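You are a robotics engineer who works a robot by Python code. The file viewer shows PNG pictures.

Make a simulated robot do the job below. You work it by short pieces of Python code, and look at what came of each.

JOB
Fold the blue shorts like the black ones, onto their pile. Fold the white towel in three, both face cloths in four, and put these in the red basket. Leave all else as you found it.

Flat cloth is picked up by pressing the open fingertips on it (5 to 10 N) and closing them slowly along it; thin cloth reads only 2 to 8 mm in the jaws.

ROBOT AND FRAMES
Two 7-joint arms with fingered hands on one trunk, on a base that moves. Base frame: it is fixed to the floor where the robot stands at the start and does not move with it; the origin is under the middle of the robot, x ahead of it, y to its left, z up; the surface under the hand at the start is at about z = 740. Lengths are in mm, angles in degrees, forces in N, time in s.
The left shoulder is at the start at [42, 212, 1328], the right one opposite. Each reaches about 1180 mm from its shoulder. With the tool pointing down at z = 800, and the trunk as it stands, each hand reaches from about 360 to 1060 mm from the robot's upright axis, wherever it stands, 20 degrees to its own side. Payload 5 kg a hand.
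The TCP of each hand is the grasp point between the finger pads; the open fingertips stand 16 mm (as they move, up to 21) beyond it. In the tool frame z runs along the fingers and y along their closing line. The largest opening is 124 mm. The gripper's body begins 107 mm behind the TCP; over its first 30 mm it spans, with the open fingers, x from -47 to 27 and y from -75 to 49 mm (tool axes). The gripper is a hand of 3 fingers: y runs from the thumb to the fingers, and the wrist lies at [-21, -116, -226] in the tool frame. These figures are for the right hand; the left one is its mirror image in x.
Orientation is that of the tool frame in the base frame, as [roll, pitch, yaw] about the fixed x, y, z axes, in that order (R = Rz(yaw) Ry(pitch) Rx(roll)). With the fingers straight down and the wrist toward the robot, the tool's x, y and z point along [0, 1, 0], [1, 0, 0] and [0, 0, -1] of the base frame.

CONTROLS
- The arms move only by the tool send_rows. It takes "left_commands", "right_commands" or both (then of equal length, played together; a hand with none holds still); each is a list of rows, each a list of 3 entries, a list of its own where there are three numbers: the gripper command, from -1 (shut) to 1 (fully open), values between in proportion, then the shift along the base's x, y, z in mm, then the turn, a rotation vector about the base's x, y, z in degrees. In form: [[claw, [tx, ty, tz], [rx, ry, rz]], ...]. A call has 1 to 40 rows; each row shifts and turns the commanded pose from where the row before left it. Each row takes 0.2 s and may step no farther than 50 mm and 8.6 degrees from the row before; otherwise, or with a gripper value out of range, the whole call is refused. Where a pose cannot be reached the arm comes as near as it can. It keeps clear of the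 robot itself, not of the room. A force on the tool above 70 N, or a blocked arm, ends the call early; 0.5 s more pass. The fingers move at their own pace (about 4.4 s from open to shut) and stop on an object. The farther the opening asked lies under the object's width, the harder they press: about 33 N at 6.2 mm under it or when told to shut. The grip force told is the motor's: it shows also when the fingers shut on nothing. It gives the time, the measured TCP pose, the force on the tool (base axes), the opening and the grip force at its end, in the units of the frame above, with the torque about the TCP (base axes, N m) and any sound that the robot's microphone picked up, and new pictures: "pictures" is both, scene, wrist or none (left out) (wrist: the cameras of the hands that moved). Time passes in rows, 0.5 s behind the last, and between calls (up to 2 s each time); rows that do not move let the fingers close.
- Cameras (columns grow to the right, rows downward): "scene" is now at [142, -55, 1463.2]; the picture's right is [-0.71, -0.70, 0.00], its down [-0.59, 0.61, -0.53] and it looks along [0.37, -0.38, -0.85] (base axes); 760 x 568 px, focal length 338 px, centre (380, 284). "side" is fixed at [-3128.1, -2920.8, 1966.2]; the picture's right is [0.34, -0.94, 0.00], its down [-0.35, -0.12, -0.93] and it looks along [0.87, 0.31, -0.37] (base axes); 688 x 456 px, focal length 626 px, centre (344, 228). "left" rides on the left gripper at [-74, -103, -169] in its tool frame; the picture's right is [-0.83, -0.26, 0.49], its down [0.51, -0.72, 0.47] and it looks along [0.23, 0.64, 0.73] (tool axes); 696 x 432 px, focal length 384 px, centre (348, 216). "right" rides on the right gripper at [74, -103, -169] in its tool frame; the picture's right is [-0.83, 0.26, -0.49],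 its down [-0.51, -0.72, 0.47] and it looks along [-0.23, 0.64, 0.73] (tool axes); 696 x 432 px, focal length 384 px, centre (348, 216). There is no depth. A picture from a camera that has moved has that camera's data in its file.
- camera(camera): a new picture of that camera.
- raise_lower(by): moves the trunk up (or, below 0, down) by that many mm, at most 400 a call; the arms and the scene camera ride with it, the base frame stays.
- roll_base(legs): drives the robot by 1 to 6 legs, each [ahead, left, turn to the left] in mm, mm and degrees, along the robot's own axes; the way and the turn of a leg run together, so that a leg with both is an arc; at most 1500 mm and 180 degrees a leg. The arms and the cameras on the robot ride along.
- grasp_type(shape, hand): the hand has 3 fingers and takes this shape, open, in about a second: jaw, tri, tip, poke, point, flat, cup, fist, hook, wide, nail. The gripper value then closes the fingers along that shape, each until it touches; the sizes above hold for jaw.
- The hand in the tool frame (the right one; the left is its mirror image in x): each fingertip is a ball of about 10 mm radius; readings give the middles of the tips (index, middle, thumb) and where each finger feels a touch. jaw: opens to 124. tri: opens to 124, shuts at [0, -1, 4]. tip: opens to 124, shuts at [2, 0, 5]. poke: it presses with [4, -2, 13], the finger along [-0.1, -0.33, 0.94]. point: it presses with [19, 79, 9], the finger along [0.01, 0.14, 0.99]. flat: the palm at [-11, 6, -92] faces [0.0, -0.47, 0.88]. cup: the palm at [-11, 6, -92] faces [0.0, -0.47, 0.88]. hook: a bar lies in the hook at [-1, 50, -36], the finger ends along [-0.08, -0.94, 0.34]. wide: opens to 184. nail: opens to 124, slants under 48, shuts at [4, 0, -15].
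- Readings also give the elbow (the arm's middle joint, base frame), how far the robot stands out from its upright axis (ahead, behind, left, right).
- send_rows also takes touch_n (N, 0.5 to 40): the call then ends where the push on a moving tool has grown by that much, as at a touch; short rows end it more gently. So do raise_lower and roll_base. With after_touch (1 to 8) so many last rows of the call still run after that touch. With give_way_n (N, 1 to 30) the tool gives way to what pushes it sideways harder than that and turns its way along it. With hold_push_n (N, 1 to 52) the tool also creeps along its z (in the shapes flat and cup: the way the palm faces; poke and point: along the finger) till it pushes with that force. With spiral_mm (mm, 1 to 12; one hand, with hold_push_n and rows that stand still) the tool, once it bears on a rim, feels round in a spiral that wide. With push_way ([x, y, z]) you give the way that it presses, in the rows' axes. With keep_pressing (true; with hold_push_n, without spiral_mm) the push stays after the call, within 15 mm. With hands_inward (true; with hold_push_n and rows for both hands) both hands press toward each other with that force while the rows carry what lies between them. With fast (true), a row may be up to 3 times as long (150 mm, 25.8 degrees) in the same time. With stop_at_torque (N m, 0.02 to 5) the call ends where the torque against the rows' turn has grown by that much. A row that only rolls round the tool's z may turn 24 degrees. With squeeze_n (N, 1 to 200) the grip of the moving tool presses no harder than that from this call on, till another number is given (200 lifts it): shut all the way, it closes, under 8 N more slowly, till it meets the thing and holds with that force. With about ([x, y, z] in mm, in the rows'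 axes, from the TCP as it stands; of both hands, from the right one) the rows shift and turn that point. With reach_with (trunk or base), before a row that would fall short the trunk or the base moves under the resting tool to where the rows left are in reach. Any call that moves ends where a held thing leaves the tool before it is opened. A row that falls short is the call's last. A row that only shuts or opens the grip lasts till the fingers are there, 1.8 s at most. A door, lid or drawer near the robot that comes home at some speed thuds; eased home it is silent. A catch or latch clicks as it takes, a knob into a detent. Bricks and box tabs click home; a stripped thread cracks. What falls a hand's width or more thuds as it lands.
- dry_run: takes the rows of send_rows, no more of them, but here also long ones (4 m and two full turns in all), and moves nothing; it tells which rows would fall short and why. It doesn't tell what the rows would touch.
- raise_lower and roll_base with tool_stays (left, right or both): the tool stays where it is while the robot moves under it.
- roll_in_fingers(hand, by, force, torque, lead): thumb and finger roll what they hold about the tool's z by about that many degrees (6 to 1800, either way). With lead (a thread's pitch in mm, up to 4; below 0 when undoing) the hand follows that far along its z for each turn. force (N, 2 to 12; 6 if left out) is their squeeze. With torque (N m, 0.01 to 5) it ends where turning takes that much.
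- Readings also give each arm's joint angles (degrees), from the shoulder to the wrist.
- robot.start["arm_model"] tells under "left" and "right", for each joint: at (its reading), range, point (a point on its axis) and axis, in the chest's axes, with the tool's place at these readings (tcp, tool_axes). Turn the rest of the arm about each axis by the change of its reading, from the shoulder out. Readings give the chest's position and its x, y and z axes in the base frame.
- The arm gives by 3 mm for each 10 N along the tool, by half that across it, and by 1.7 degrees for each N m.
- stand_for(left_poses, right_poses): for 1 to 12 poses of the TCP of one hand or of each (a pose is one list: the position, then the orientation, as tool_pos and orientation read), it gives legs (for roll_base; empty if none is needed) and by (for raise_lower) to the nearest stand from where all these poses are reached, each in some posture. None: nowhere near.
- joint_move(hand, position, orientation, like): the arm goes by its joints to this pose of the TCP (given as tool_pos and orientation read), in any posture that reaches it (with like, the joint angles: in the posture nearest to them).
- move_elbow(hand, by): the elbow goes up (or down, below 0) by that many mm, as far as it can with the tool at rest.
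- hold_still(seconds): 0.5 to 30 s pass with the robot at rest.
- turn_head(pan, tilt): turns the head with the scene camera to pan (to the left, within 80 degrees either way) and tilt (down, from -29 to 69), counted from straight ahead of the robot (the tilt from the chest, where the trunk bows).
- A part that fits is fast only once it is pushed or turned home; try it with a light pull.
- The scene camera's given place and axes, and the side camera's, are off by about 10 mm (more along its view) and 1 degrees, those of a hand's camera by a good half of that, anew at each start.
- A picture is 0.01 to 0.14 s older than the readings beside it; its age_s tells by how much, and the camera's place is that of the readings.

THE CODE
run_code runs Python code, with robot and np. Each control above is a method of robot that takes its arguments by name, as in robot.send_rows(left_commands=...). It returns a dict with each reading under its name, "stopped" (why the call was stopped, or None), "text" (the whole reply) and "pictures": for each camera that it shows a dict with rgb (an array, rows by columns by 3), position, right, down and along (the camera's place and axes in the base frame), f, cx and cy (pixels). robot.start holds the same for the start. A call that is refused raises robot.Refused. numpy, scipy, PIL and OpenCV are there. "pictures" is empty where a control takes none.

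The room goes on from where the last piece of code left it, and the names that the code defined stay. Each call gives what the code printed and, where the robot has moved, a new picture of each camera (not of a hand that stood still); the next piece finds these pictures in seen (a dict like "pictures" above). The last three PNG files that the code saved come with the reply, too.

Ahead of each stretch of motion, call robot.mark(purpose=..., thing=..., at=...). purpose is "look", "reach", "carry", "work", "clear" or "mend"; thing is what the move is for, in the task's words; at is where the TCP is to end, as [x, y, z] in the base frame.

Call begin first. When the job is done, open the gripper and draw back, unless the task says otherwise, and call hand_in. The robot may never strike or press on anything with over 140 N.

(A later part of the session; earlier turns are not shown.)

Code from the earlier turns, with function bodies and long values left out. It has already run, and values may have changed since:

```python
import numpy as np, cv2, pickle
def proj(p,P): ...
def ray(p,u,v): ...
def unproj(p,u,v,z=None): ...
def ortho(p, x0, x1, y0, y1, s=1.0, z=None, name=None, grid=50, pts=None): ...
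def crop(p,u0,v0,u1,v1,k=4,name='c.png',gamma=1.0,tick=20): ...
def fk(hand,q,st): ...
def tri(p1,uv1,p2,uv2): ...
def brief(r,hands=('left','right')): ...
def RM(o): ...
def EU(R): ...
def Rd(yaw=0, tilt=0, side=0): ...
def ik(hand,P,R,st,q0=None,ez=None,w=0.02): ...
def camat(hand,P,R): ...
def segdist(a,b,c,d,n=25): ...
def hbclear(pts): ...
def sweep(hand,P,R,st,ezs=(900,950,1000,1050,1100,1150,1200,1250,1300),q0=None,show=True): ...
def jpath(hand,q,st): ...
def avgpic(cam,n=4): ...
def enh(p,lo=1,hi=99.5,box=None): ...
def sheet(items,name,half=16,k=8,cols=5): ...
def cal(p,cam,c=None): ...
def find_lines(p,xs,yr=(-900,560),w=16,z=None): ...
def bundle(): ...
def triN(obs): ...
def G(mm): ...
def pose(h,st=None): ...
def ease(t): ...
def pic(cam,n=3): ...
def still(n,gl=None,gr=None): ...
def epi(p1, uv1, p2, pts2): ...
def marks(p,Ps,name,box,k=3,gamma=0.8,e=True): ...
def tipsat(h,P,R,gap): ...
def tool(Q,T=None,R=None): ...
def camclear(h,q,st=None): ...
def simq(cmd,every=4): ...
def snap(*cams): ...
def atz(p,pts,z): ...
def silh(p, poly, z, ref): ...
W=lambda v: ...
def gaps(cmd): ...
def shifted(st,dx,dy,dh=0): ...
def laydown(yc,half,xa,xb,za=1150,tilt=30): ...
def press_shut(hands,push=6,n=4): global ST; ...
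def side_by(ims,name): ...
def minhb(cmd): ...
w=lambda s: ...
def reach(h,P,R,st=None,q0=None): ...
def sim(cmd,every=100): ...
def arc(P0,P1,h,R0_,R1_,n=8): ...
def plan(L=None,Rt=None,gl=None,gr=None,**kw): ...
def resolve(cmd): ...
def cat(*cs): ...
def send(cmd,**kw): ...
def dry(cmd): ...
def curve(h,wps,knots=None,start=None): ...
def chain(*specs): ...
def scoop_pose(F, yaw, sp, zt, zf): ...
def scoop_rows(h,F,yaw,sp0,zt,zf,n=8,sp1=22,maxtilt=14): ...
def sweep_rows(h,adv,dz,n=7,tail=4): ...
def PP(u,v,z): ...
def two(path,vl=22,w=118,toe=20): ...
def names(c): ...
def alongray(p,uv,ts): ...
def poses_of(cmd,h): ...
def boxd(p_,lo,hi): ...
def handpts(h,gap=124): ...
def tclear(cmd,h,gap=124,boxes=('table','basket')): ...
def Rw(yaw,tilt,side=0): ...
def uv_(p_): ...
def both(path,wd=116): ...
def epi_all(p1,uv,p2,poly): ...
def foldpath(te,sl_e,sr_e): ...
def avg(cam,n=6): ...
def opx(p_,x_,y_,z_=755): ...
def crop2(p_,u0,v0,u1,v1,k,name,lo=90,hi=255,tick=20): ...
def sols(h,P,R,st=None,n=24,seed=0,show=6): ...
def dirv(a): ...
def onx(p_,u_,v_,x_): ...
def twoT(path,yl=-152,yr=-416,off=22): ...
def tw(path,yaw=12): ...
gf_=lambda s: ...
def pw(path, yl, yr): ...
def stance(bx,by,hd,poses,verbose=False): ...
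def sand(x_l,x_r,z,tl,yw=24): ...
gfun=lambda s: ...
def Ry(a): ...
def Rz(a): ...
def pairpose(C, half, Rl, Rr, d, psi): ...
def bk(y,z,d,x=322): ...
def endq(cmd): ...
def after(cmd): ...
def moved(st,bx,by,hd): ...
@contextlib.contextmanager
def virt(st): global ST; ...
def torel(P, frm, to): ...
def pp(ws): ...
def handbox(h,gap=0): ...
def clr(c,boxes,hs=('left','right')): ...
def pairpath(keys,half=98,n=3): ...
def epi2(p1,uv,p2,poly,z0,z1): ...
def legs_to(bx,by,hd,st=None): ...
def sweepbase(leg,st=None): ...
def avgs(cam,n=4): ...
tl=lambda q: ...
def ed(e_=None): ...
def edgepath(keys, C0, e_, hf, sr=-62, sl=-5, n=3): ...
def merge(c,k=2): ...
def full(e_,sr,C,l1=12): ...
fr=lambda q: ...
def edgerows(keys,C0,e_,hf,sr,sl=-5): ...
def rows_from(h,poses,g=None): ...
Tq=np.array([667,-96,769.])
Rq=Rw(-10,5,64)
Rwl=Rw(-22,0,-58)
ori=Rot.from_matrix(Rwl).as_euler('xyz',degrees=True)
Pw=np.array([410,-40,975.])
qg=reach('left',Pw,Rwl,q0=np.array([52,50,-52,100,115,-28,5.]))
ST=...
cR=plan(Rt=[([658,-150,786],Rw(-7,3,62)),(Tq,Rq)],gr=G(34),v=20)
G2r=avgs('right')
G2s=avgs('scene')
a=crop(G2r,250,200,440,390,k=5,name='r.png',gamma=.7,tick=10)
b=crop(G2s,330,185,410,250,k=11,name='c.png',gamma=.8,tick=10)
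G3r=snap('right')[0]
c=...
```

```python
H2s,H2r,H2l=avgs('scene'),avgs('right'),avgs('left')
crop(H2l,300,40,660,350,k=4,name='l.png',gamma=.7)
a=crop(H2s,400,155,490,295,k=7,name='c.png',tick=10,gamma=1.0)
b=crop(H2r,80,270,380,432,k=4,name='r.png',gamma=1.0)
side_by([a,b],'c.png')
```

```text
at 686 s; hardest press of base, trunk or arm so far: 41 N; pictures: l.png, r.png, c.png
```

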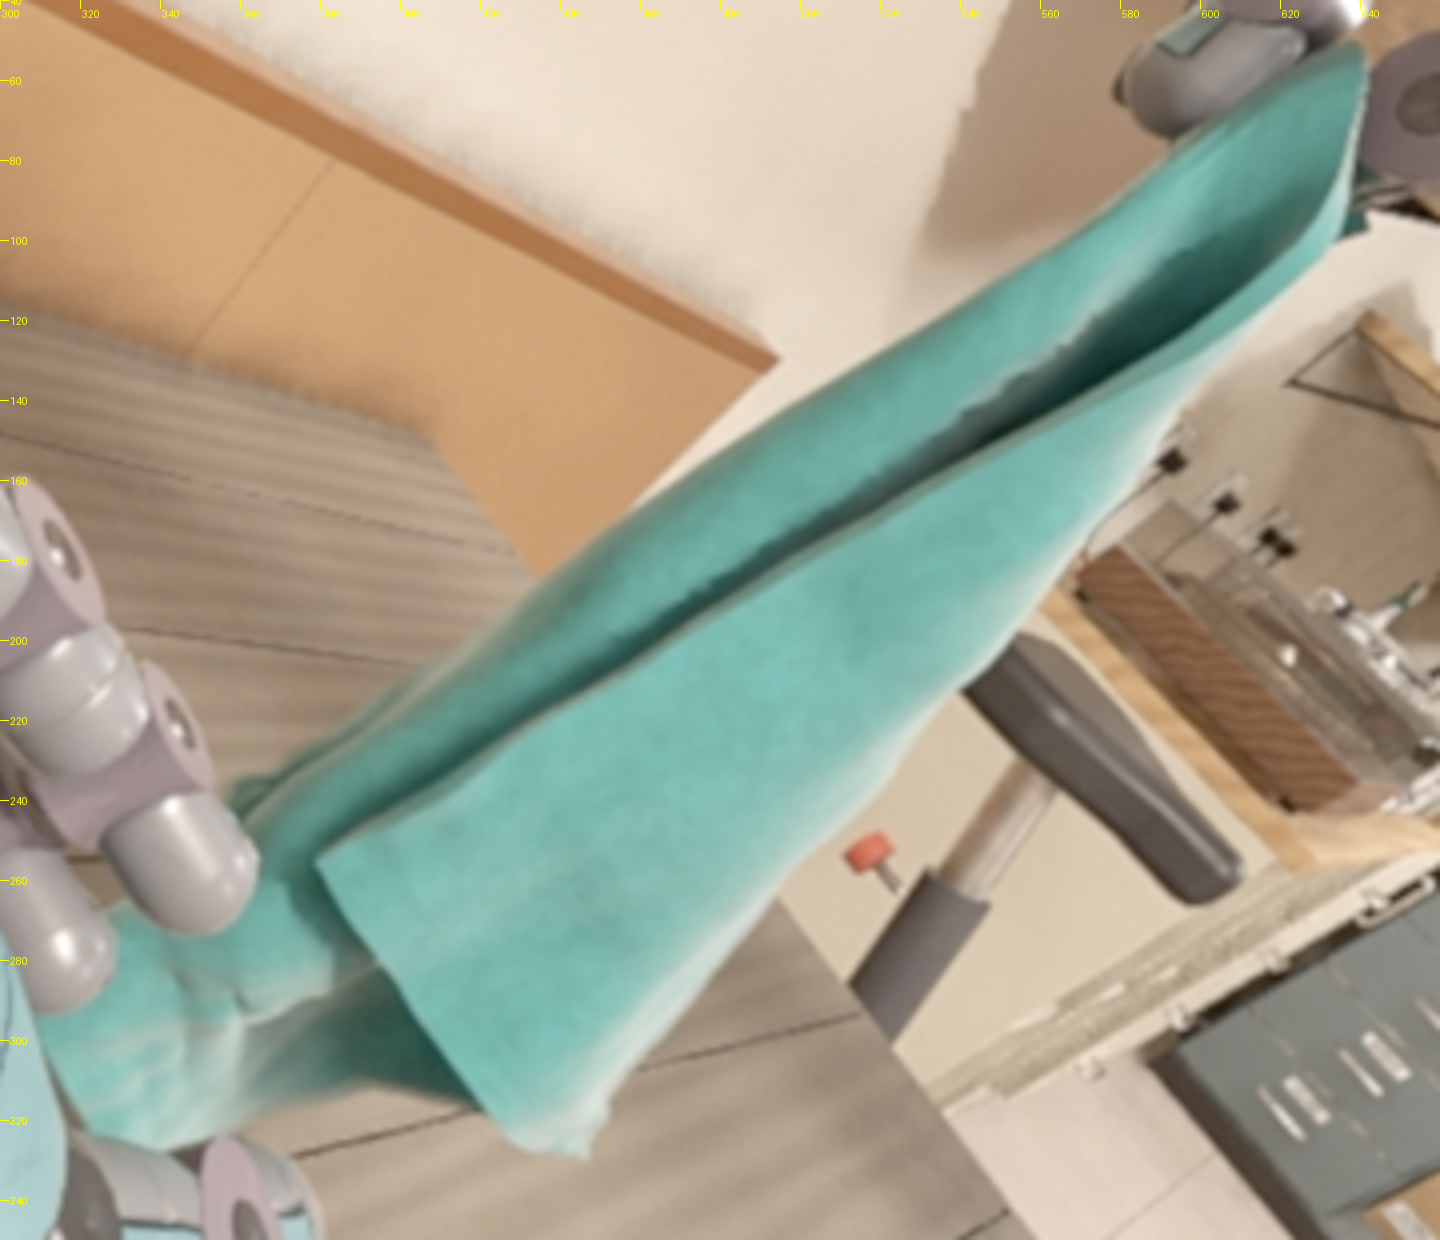

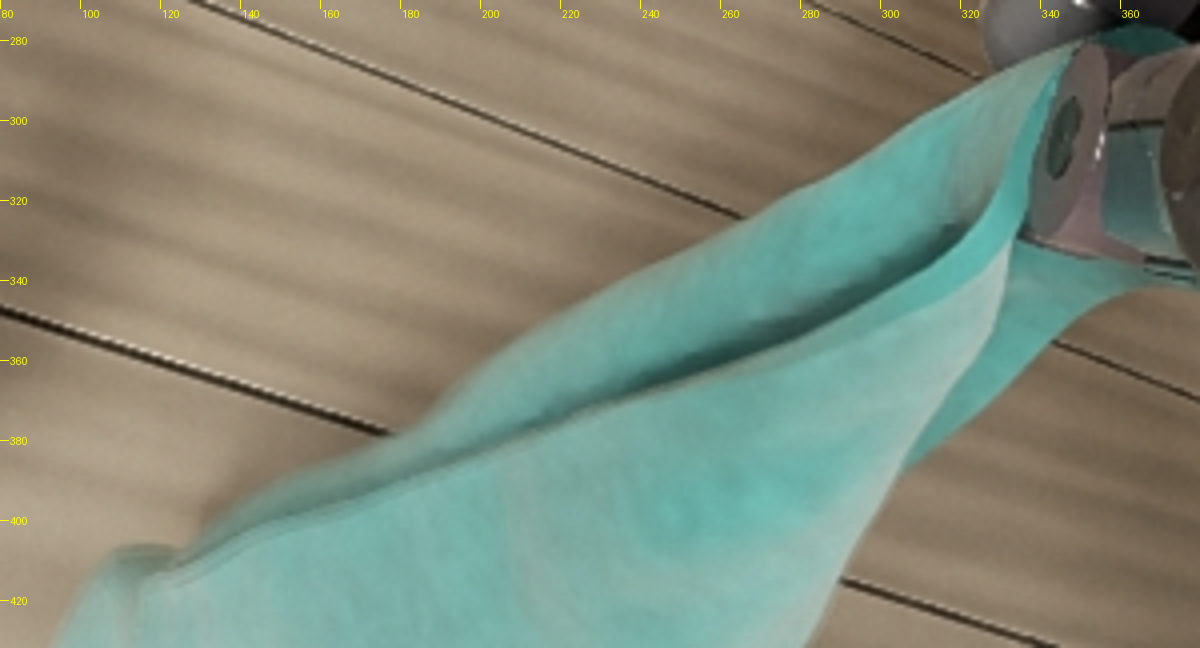

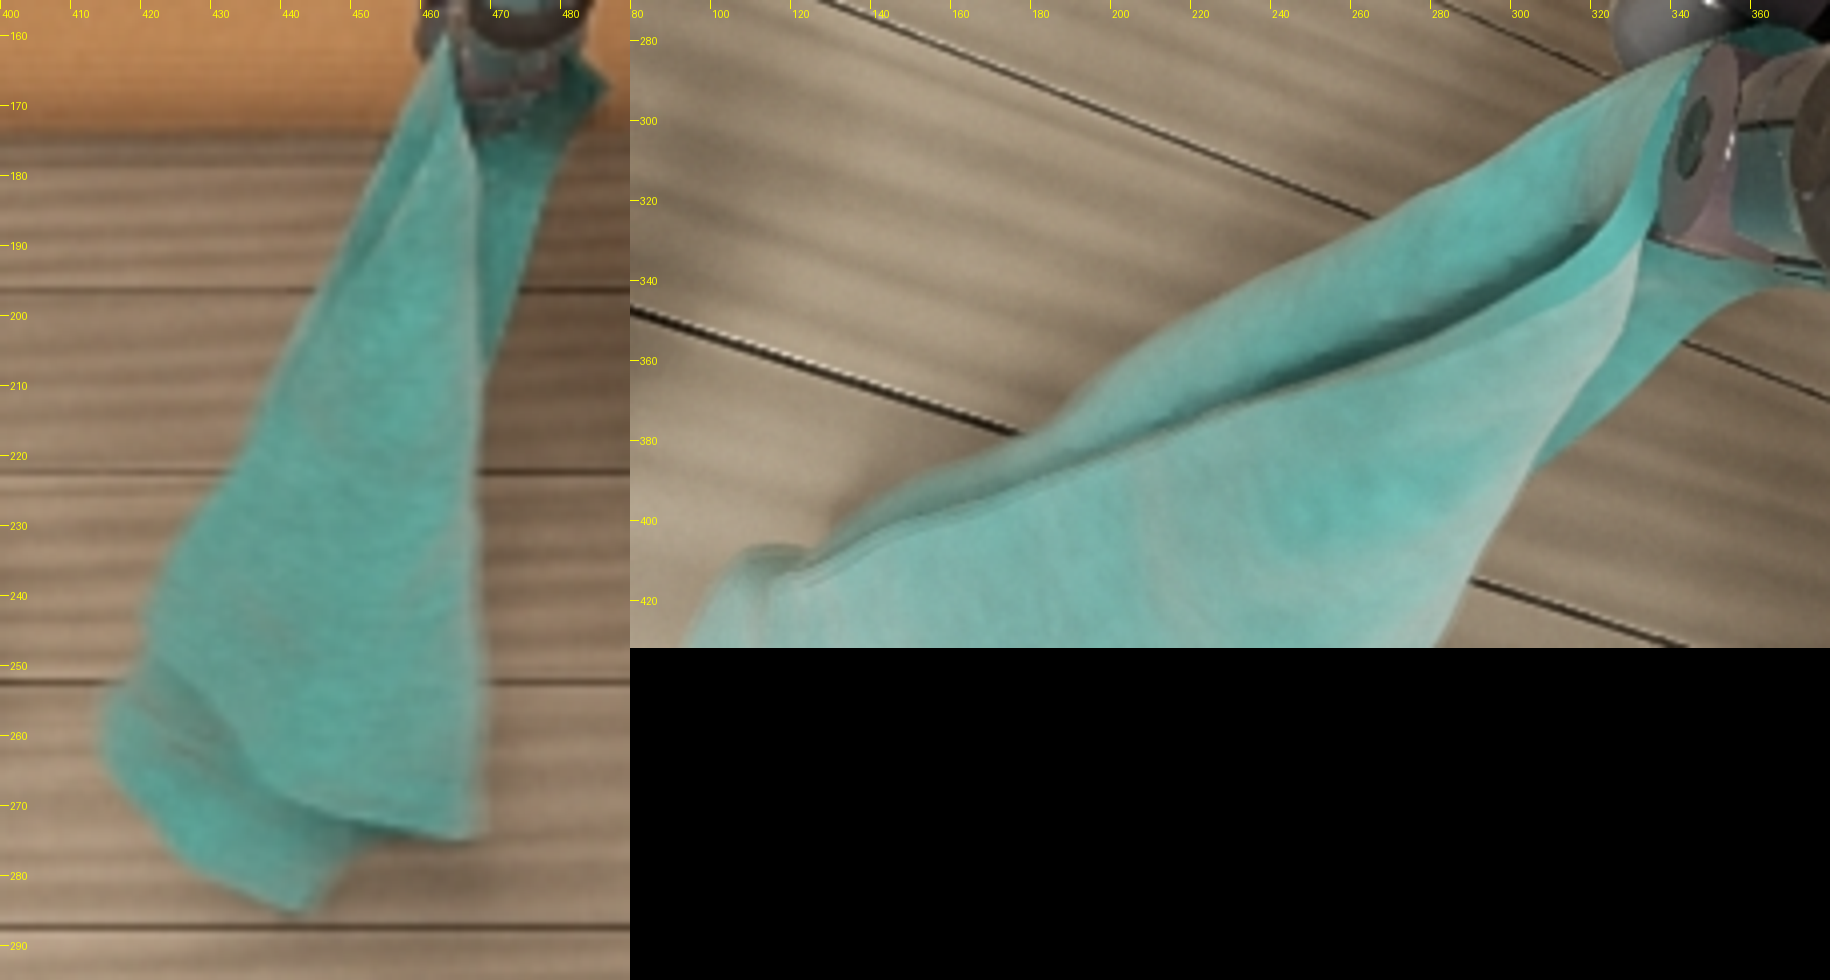

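```python
H3s,H3r,H3l=avgs('scene'),avgs('right'),avgs('left')
a=crop(H3l,305,190,475,340,k=6,name='l.png',gamma=.9,tick=10)
b=crop(H3s,405,215,475,290,k=12,name='c.png',tick=10,gamma=1.3)
side_by([a,b],'c.png')
crop(H3r,80,360,240,432,k=7,name='r.png',gamma=1.3,tick=10)
print(np.abs(H3l['rgb'].astype(int)-H2l['rgb']).max(-1)[190:340,305:475].mean())
```

```text
6.229882352941177
at 686 s; hardest press of base, trunk or arm so far: 41 N; pictures: l.png, c.png, r.png
```

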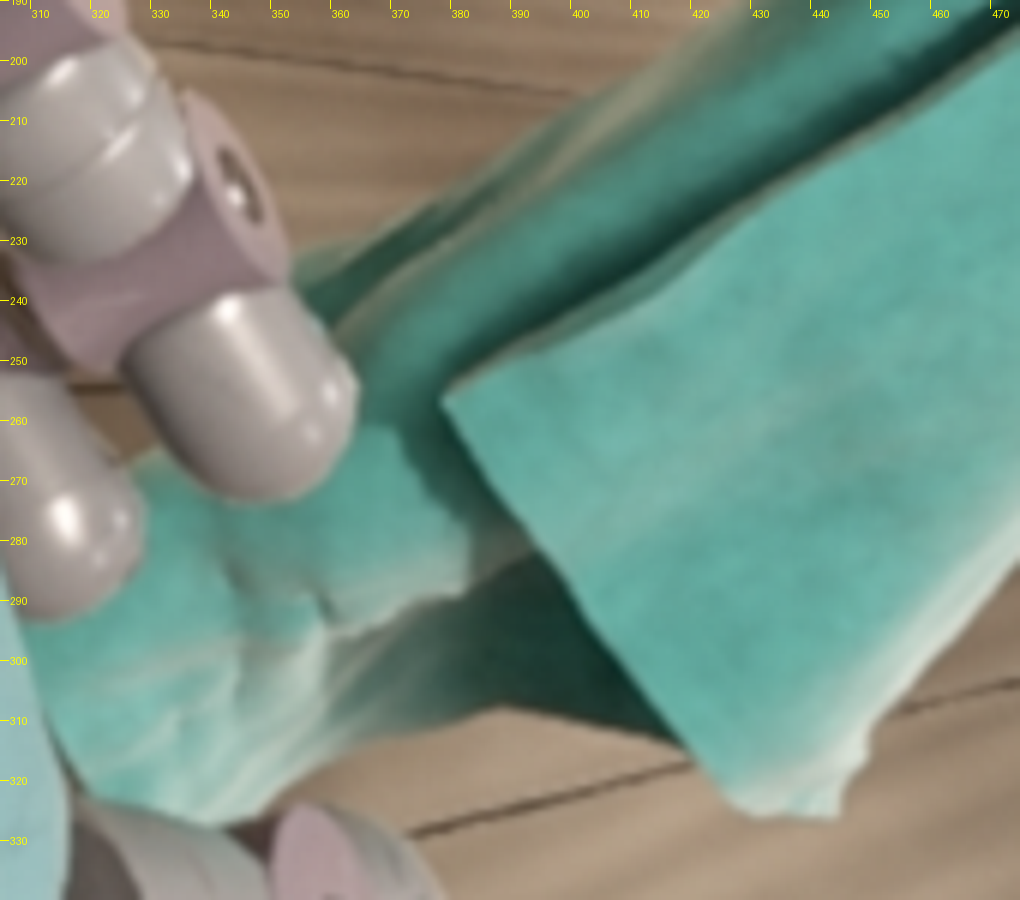

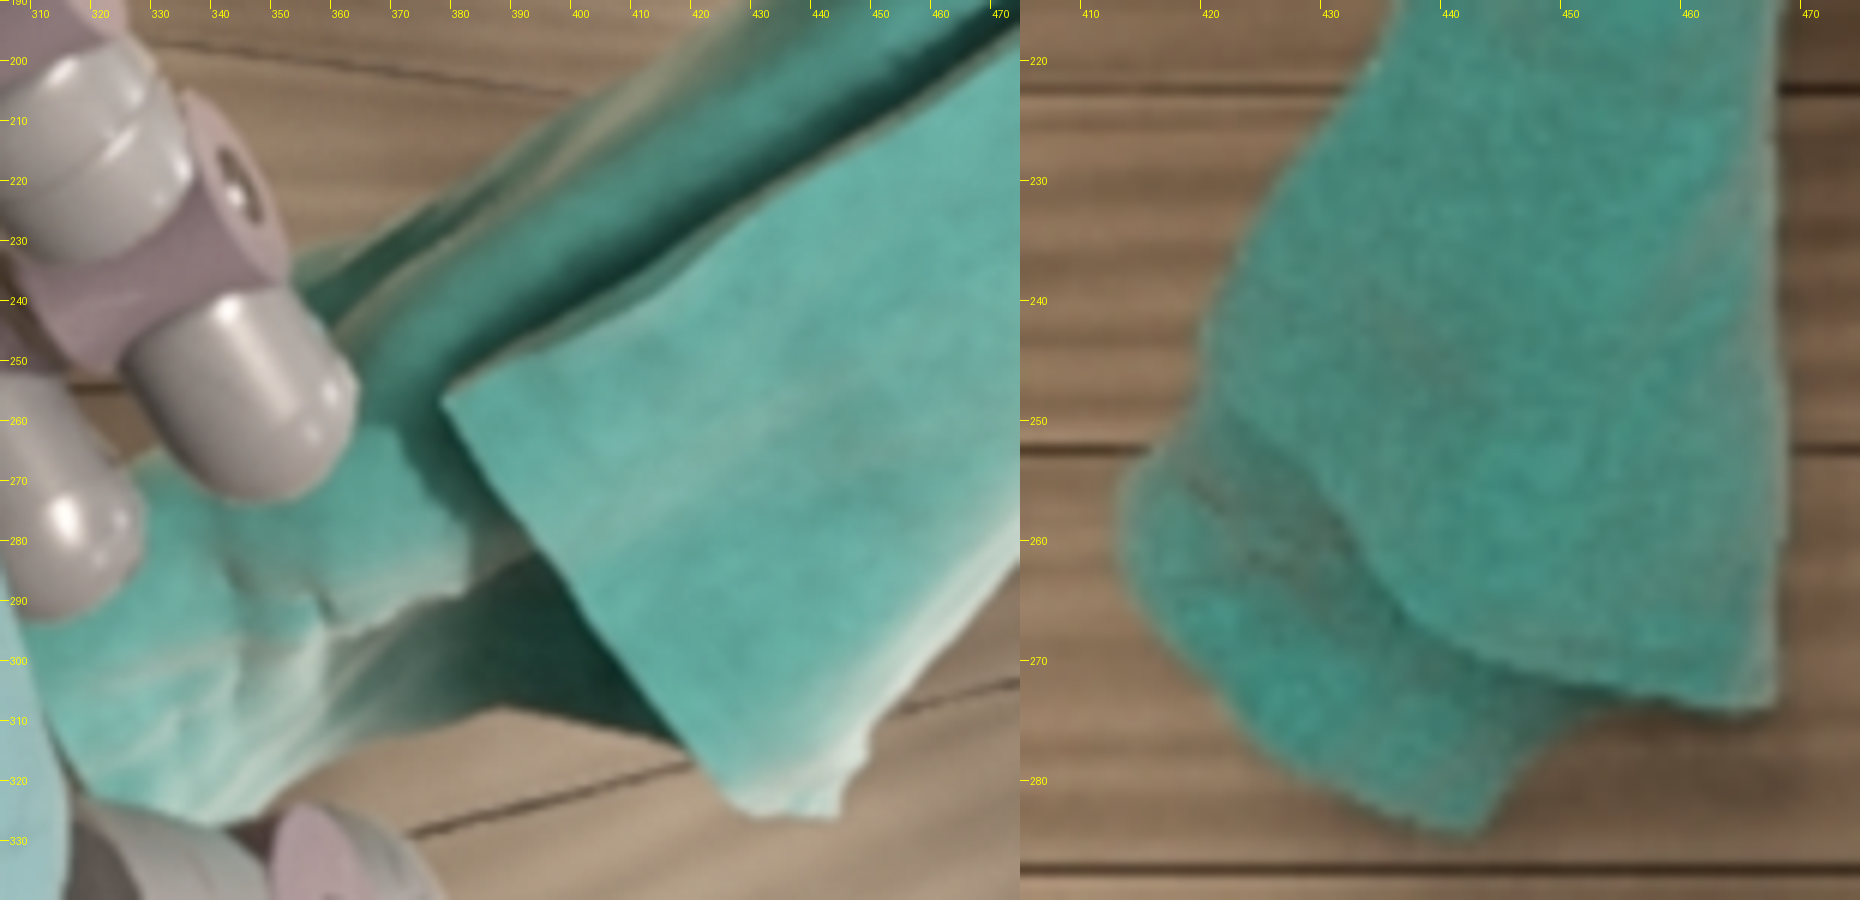

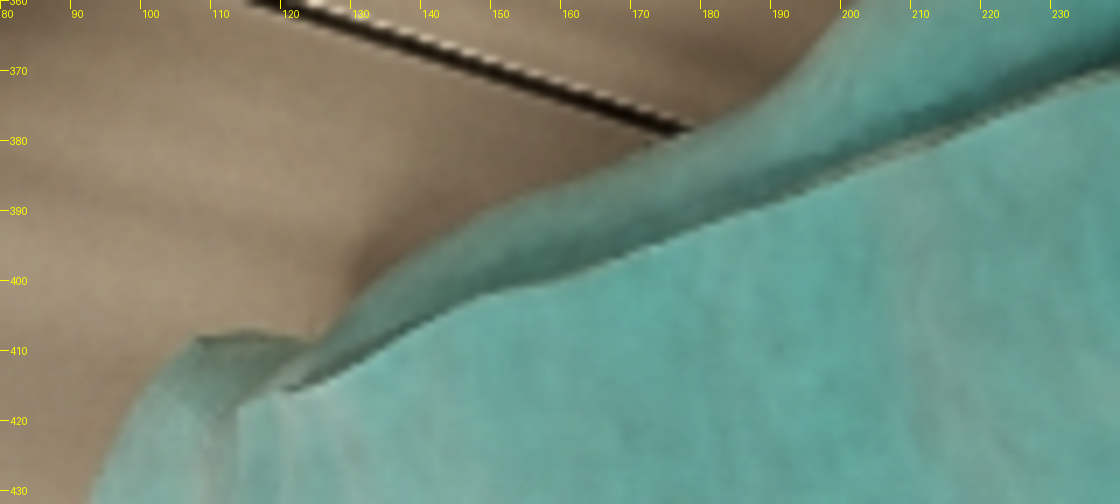

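```python
print('Pa',triN([(H3l,(378.5,256.5)),(H3r,(120,415.5)),(H3s,(421,247.5))]),triN([(H3l,(378.5,256.5)),(H3r,(120,415.5))]))
er=[(120,415.5),(135,409),(149,402),(162,399),(200,385),(238,370),(280,355),(310,338),(328,320)]
for uv in [(378.5,256.5),(392,248),(412,238),(435,222),(475,196),(520,168),(580,134),(620,104)]:
    print('edge',uv,epi2(H3l,uv,H3r,er,860,1130))
bs=[(421,247.5),(429,254),(433,261),(437,266),(445,270.5),(455,273),(467,274)]
for uv in [(386,267),(397,284),(410,302),(427,323)]:
    print('bottom',uv,epi2(H3l,uv,H3s,bs,820,950))
print('right fold bottom',triN([(H3l,(444,326)),(H3s,(467,274))]))
print('lowest',triN([(H3l,(338,327)),(H3s,(443,284))]))
# silhouette of the fold behind: left camera x right camera (approximate)
fs=[(108,408),(125,409),(135,397),(150,389),(175,380),(192,371),(202,360),(240,338),(280,317)]
for uv in [(360,245),(385,226),(410,200),(450,168),(500,135)]:
    print('fold',uv,epi2(H3l,uv,H3r,fs,820,1100))
for q in [(382,288),(372,262)]:
    print('shadow ray',[unproj(H3l,*q,z).round().tolist() for z in (850,865,880)])
```

```text
Pa (array([ 427.4, -249.5,  906.1]), [[-2.4, 4.2], [-0.2, 5.5], [-0.1, -2.9]]) (array([ 428.4, -247.8,  911.5]), [[-0.2, -0.6], [-0.2, 0.8]])
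edge (378.5, 256.5) ([428.0, -248.0, 911.0], np.float64(1.6))
edge (392, 248) ([426.0, -249.0, 926.0], np.float64(0.3))
edge (412, 238) ([422.0, -251.0, 944.0], np.float64(0.1))
edge (435, 222) ([421.0, -257.0, 964.0], np.float64(0.3))
edge (475, 196) ([421.0, -273.0, 996.0], np.float64(0.3))
edge (520, 168) ([418.0, -284.0, 1030.0], np.float64(0.0))
edge (580, 134) ([475.0, -507.0, 1072.0], np.float64(196.0))
edge (620, 104) ([411.0, -300.0, 1100.0], np.float64(1.5))
bottom (386, 267) ([417.0, -249.0, 912.0], np.float64(1.3))
bottom (397, 284) ([405.0, -262.0, 904.0], np.float64(0.0))
bottom (410, 302) ([389.0, -271.0, 900.0], np.float64(0.0))
bottom (427, 323) ([379.0, -342.0, 860.0], np.float64(0.0))
right fold bottom (array([ 369.2, -350.7,  869.4]), [[0.2, -0.6], [-0.1, 0.3]])
lowest (array([ 426.8, -321.2,  763.1]), [[-1.1, 4.6], [0.6, -1.9]])
fold (360, 245) ([450.0, -253.0, 898.0], np.float64(0.2))
fold (385, 226) ([451.0, -264.0, 923.0], np.float64(0.1))
fold (410, 200) ([460.0, -281.0, 948.0], np.float64(0.5))
fold (450, 168) ([458.0, -288.0, 990.0], np.float64(0.2))
fold (500, 135) ([452.0, -296.0, 1034.0], np.float64(0.3))
shadow ray [[429.0, -318.0, 850.0], [422.0, -296.0, 865.0], [415.0, -275.0, 880.0]]
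shadow ray [[462.0, -327.0, 850.0], [452.0, -304.0, 865.0], [443.0, -282.0, 880.0]]
at 686 s; hardest press of base, trunk or arm so far: 41 N; pictures: none, as the robot has not moved
```

```python
c=plan(Rt=[([430,-320,1115],Rw(76,16,-8))],w=5.0,tail=3)
if sim(c,6) and dry(c):
    robot.mark(purpose='carry',thing='teal face cloth',at=[430,-320,1115])
    send(c)
    H4s,H4r,H4l=avgs('scene'),avgs('right'),avgs('left')
    crop(H4l,300,40,680,432,k=3,name='l.png',gamma=.7)
    crop(H4s,390,150,500,320,k=6,name='c.png',tick=10,gamma=1.0)
```

```text
right 5 [ 438. -320. 1113.] [ 68.  48. -46. 124.  32. -79.  48.] elb [  46. -710. 1130.]
   right 11 [ 434. -320. 1114.] [ 69.  55. -46. 119.  59. -57.  15.] elb [  14. -748. 1161.]
   right 17 [ 431. -320. 1115.] [ 71.  53. -44. 108.  91. -58. -30.] elb [  28. -740. 1163.]
   right 23 [ 430. -320. 1115.] [ 71.  52. -44. 105.  97. -62. -39.] elb [  37. -732. 1161.]
   right 24 [ 430. -320. 1115.] [ 71.  52. -44. 105.  97. -62. -39.] elb [  37. -732. 1161.]
  rows 25 {'err': 0, 'hb': 260, 'arms': 199, 'cam': 55, 'low': 192}
25 rows: every row is in reach
t 690.8 stopped: None | base [-271.0, -161.4, -0.2] chest [-246.4, -157.7, 1331.9]
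  right pos [429.9, -320.1, 1114.8] ori [164.0, 7.5, 163.6] F [0.0, 0.1, -0.4] gap 0.0 gf 33.3 elb [37.2, -738.1, 1172.0] q [73.3, 53.1, -46.7, 105.0, 98.1, -60.5, -38.8]
  > right joints allow a turn about the tool's z of: [180.0, -150.0]
  > hardest press of base, trunk or arm so far: 41 N
  > stops so far: 1
at 691 s; hardest press of base, trunk or arm so far: 41 N; pictures: scene, right, side, l.png, c.png
```

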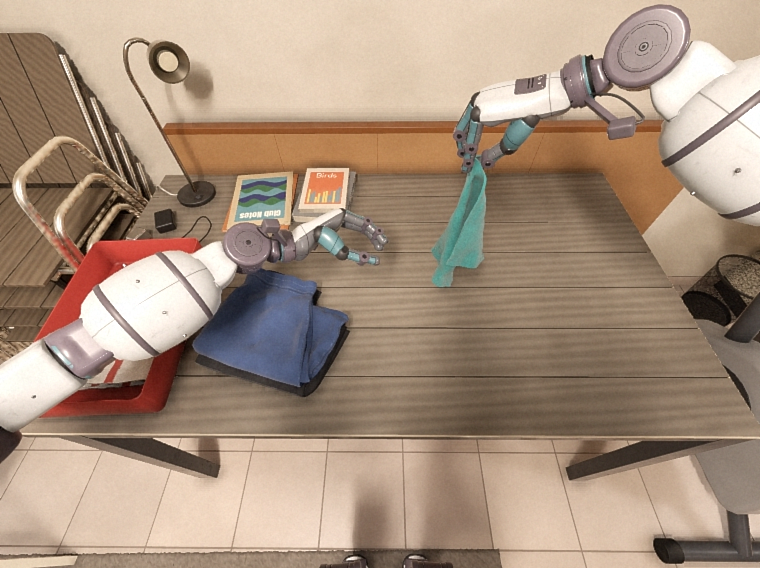

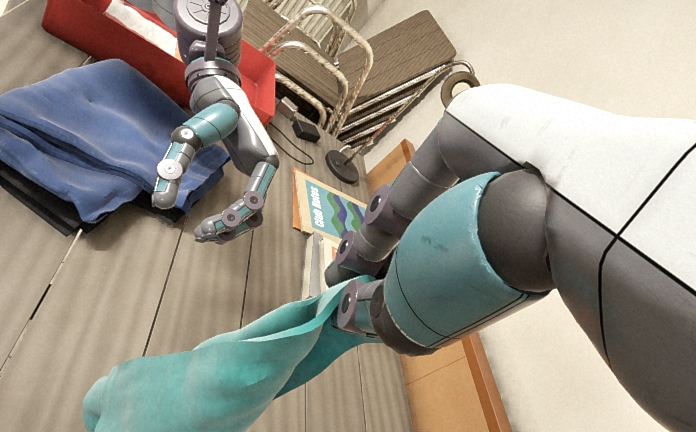

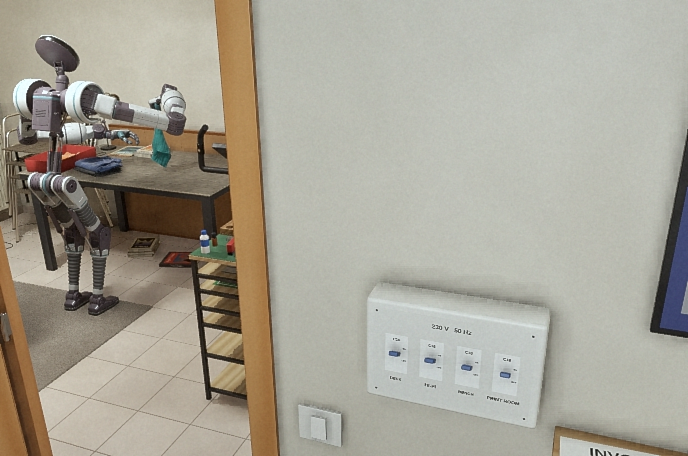

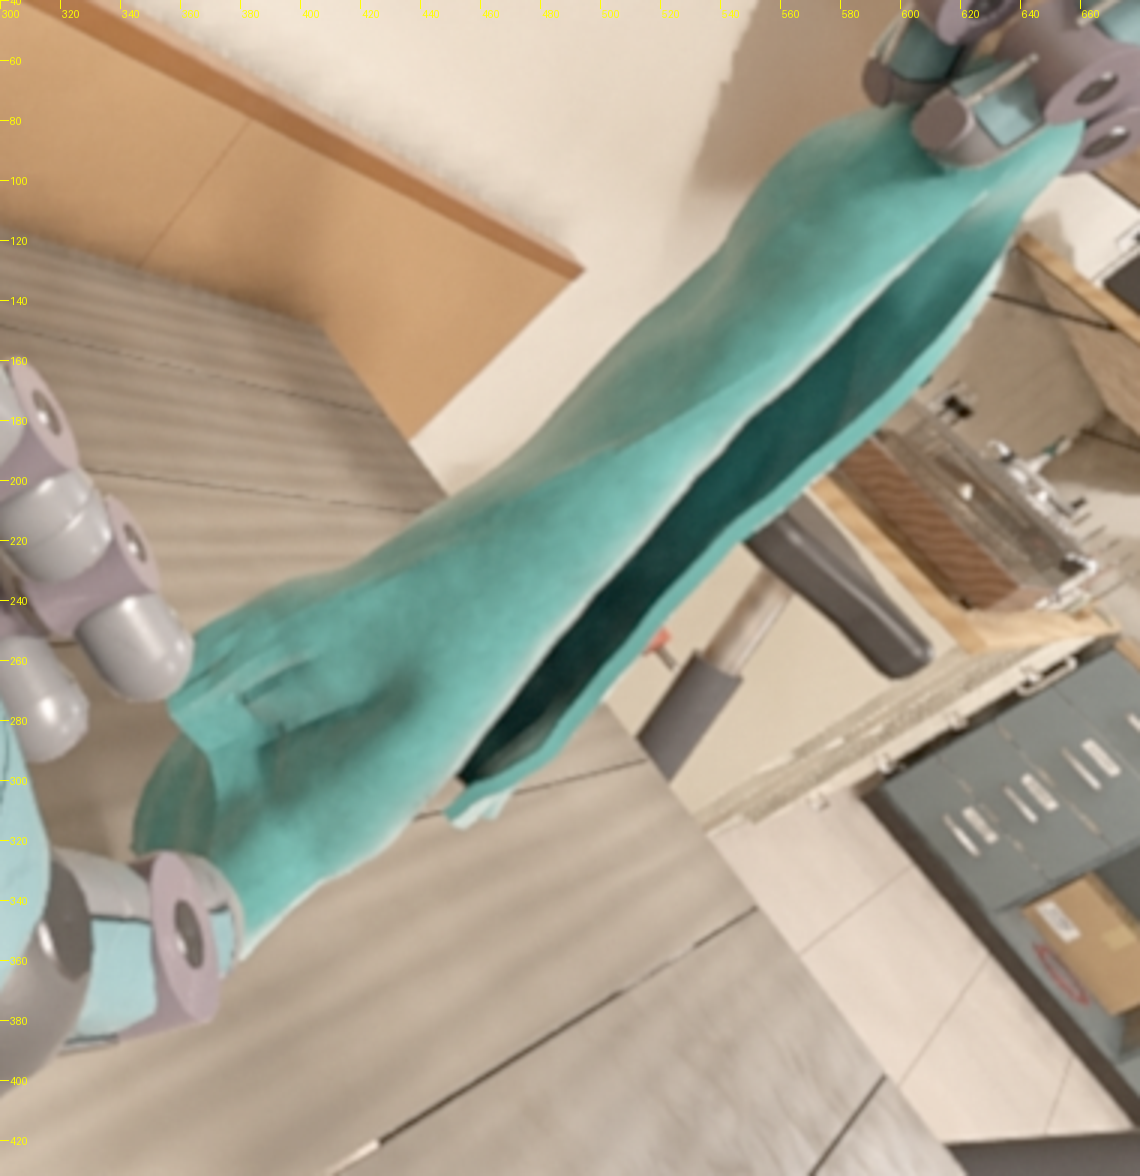

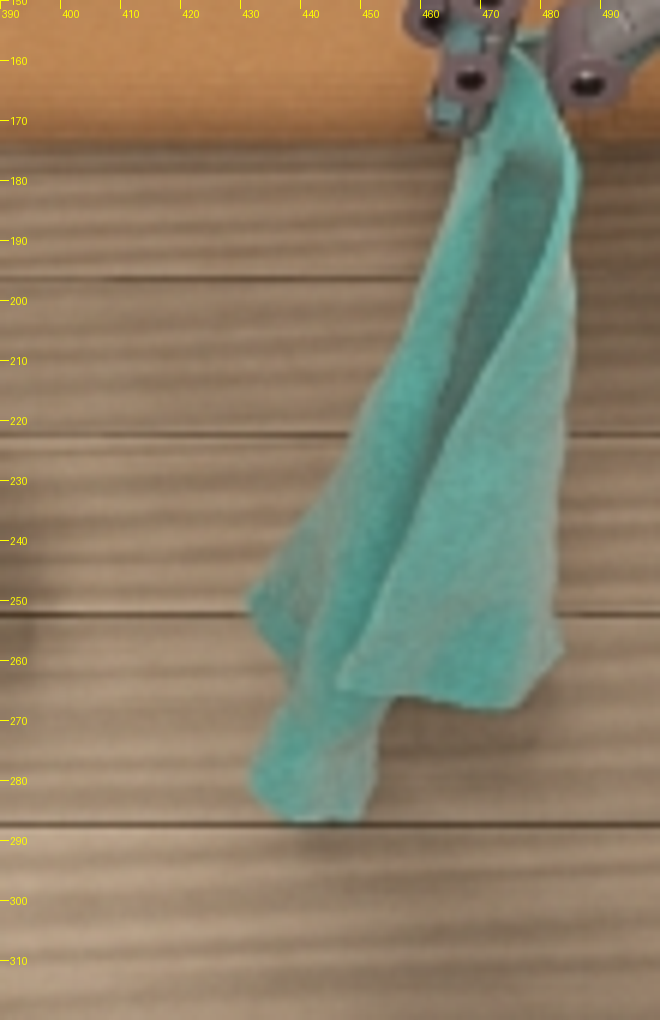

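```python
H5s,H5r,H5l=avgs('scene'),avgs('right'),avgs('left')
a=crop(H5l,330,215,510,365,k=6,name='l.png',gamma=.9,tick=10)
b=crop(H5s,420,215,490,292,k=12,name='c.png',tick=10,gamma=1.2)
side_by([a,b],'c.png')
print('Pb',triN([(H5l,(357,276)),(H5s,(430.5,250))]))
print('Pa',triN([(H5l,(450,313)),(H5s,(446,264))]))
crop(H5r,60,270,380,432,k=4,name='r.png',gamma=1.2,tick=20)
```

```text
Pb (array([ 442.8, -276.4,  864.3]), [[0.9, -4.0], [-0.3, 1.6]])
Pa (array([ 366.8, -297.3,  910.6]), [[-0.1, 1.0], [0.1, -0.4]])
at 691 s; hardest press of base, trunk or arm so far: 41 N; pictures: l.png, c.png, r.png
```

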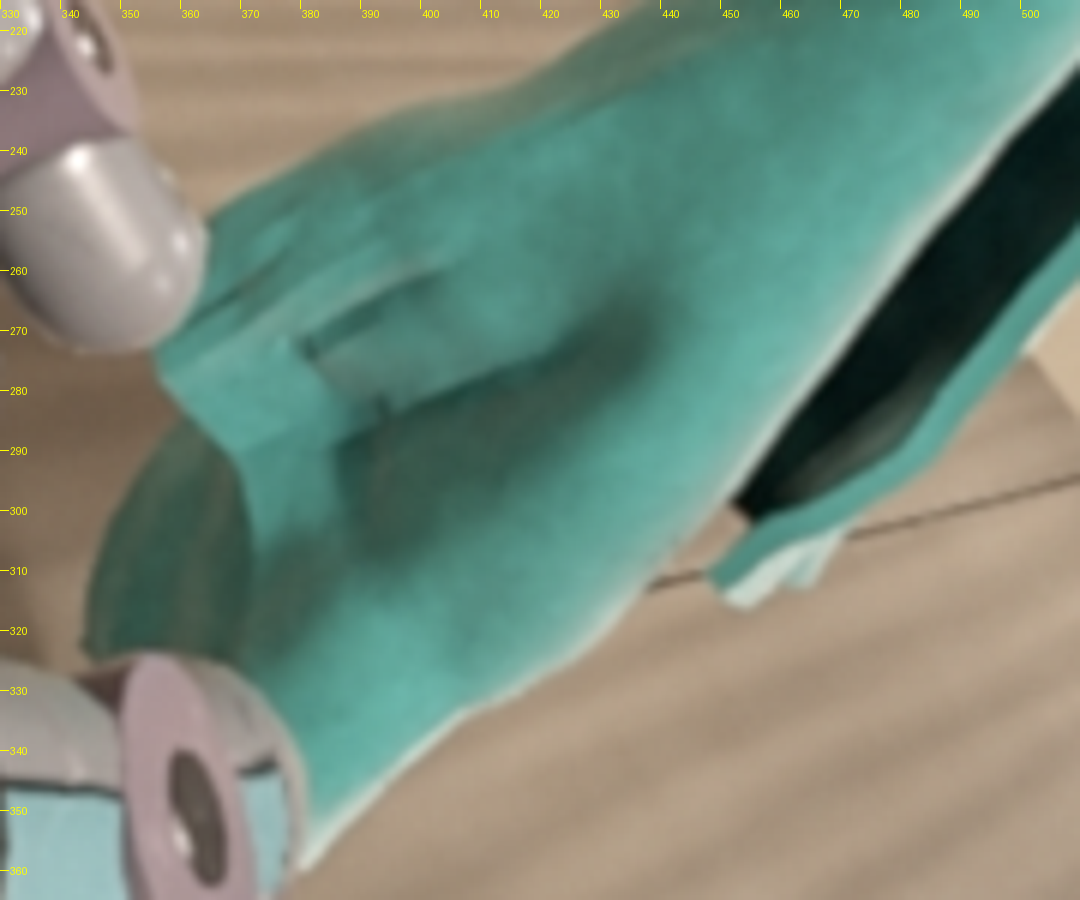

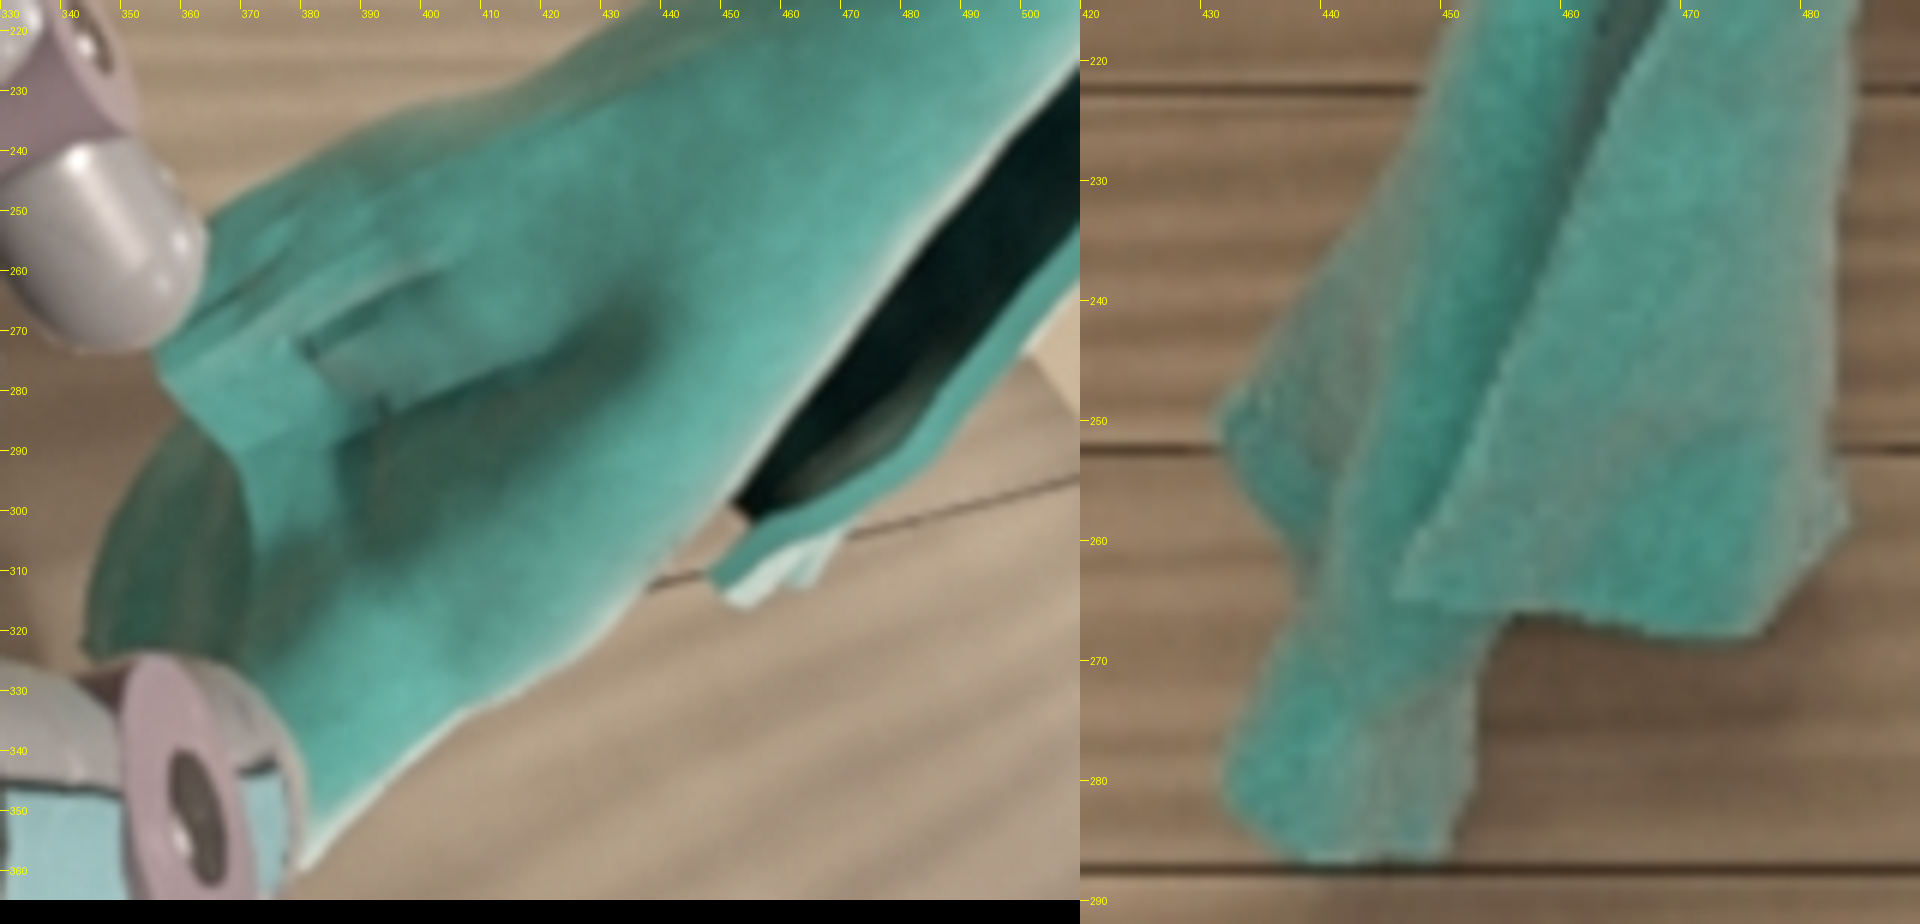

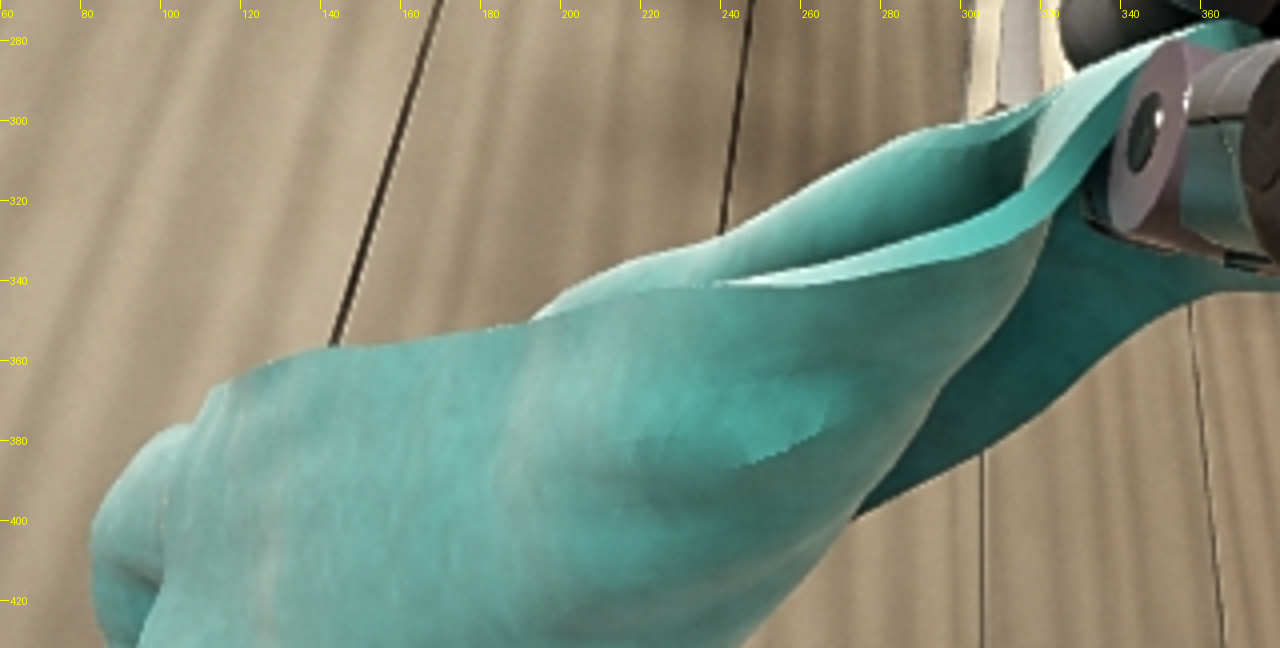

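```python
Pr,Rr=pose('right')
print('Pb in right cam',proj(H5r,np.array([443,-276,864.]))[0].round())
sil=[(357,276),(365,252),(380,242),(398,232),(416,229),(445,207),(478,185),(505,152),(538,125),(552,102),(572,84),(598,76)]
for uv in [(372,343),(355,346),(340,355),(320,373),(300,385),(275,399)]:
    r_=epi2(H5r,uv,H5l,sil,900,1130);q=np.array(r_[0]);print(uv,r_,'dist',round(np.linalg.norm(q-Pr)),'scene',proj(H5s,q)[0].round())
ss=[(431,250),(438,239),(445,229),(449,222),(452,214),(458,203),(462,190),(467,175)]
for uv in sil[:-2]:
    r_=epi2(H5l,uv,H5s,ss,840,1110);q=np.array(r_[0]);print('sil',uv,r_,'right',proj(H5r,q)[0].round())
a=crop(H5l,340,60,620,310,k=5,name='l.png',gamma=.6,tick=20)
b=crop(H3l,340,150,480,280,k=7,name='r.png',gamma=.6,tick=20)
```

```text
Pb in right cam [190. 381.]
(372, 343) ([457.0, -334.0, 1092.0], np.float64(0.1)) dist 38 scene [474. 163.]
(355, 346) ([456.0, -330.0, 1078.0], np.float64(0.2)) dist 46 scene [470. 170.]
(340, 355) ([454.0, -331.0, 1066.0], np.float64(0.4)) dist 56 scene [470. 176.]
(320, 373) ([453.0, -336.0, 1048.0], np.float64(0.1)) dist 72 scene [471. 184.]
(300, 385) ([454.0, -335.0, 1026.0], np.float64(0.2)) dist 93 scene [468. 193.]
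(275, 399) ([451.0, -336.0, 1001.0], np.float64(0.1)) dist 117 scene [466. 204.]
sil (357, 276) ([441.0, -277.0, 860.0], np.float64(3.4)) right [186. 384.]
sil (365, 252) ([458.0, -288.0, 875.0], np.float64(0.0)) right [208. 393.]
sil (380, 242) ([457.0, -293.0, 892.0], np.float64(0.0)) right [215. 392.]
sil (398, 232) ([453.0, -298.0, 912.0], np.float64(0.0)) right [221. 389.]
sil (416, 229) ([443.0, -298.0, 929.0], np.float64(0.1)) right [220. 379.]
sil (445, 207) ([443.0, -307.0, 960.0], np.float64(0.2)) right [238. 376.]
sil (478, 185) ([439.0, -310.0, 994.0], np.float64(0.0)) right [257. 362.]
sil (505, 152) ([448.0, -319.0, 1026.0], np.float64(0.2)) right [293. 360.]
sil (538, 125) ([448.0, -323.0, 1056.0], np.float64(0.9)) right [321. 347.]
sil (552, 102) ([443.0, -297.0, 1074.0], np.float64(12.2)) right [330. 296.]
at 691 s; hardest press of base, trunk or arm so far: 41 N; pictures: l.png, r.png
```

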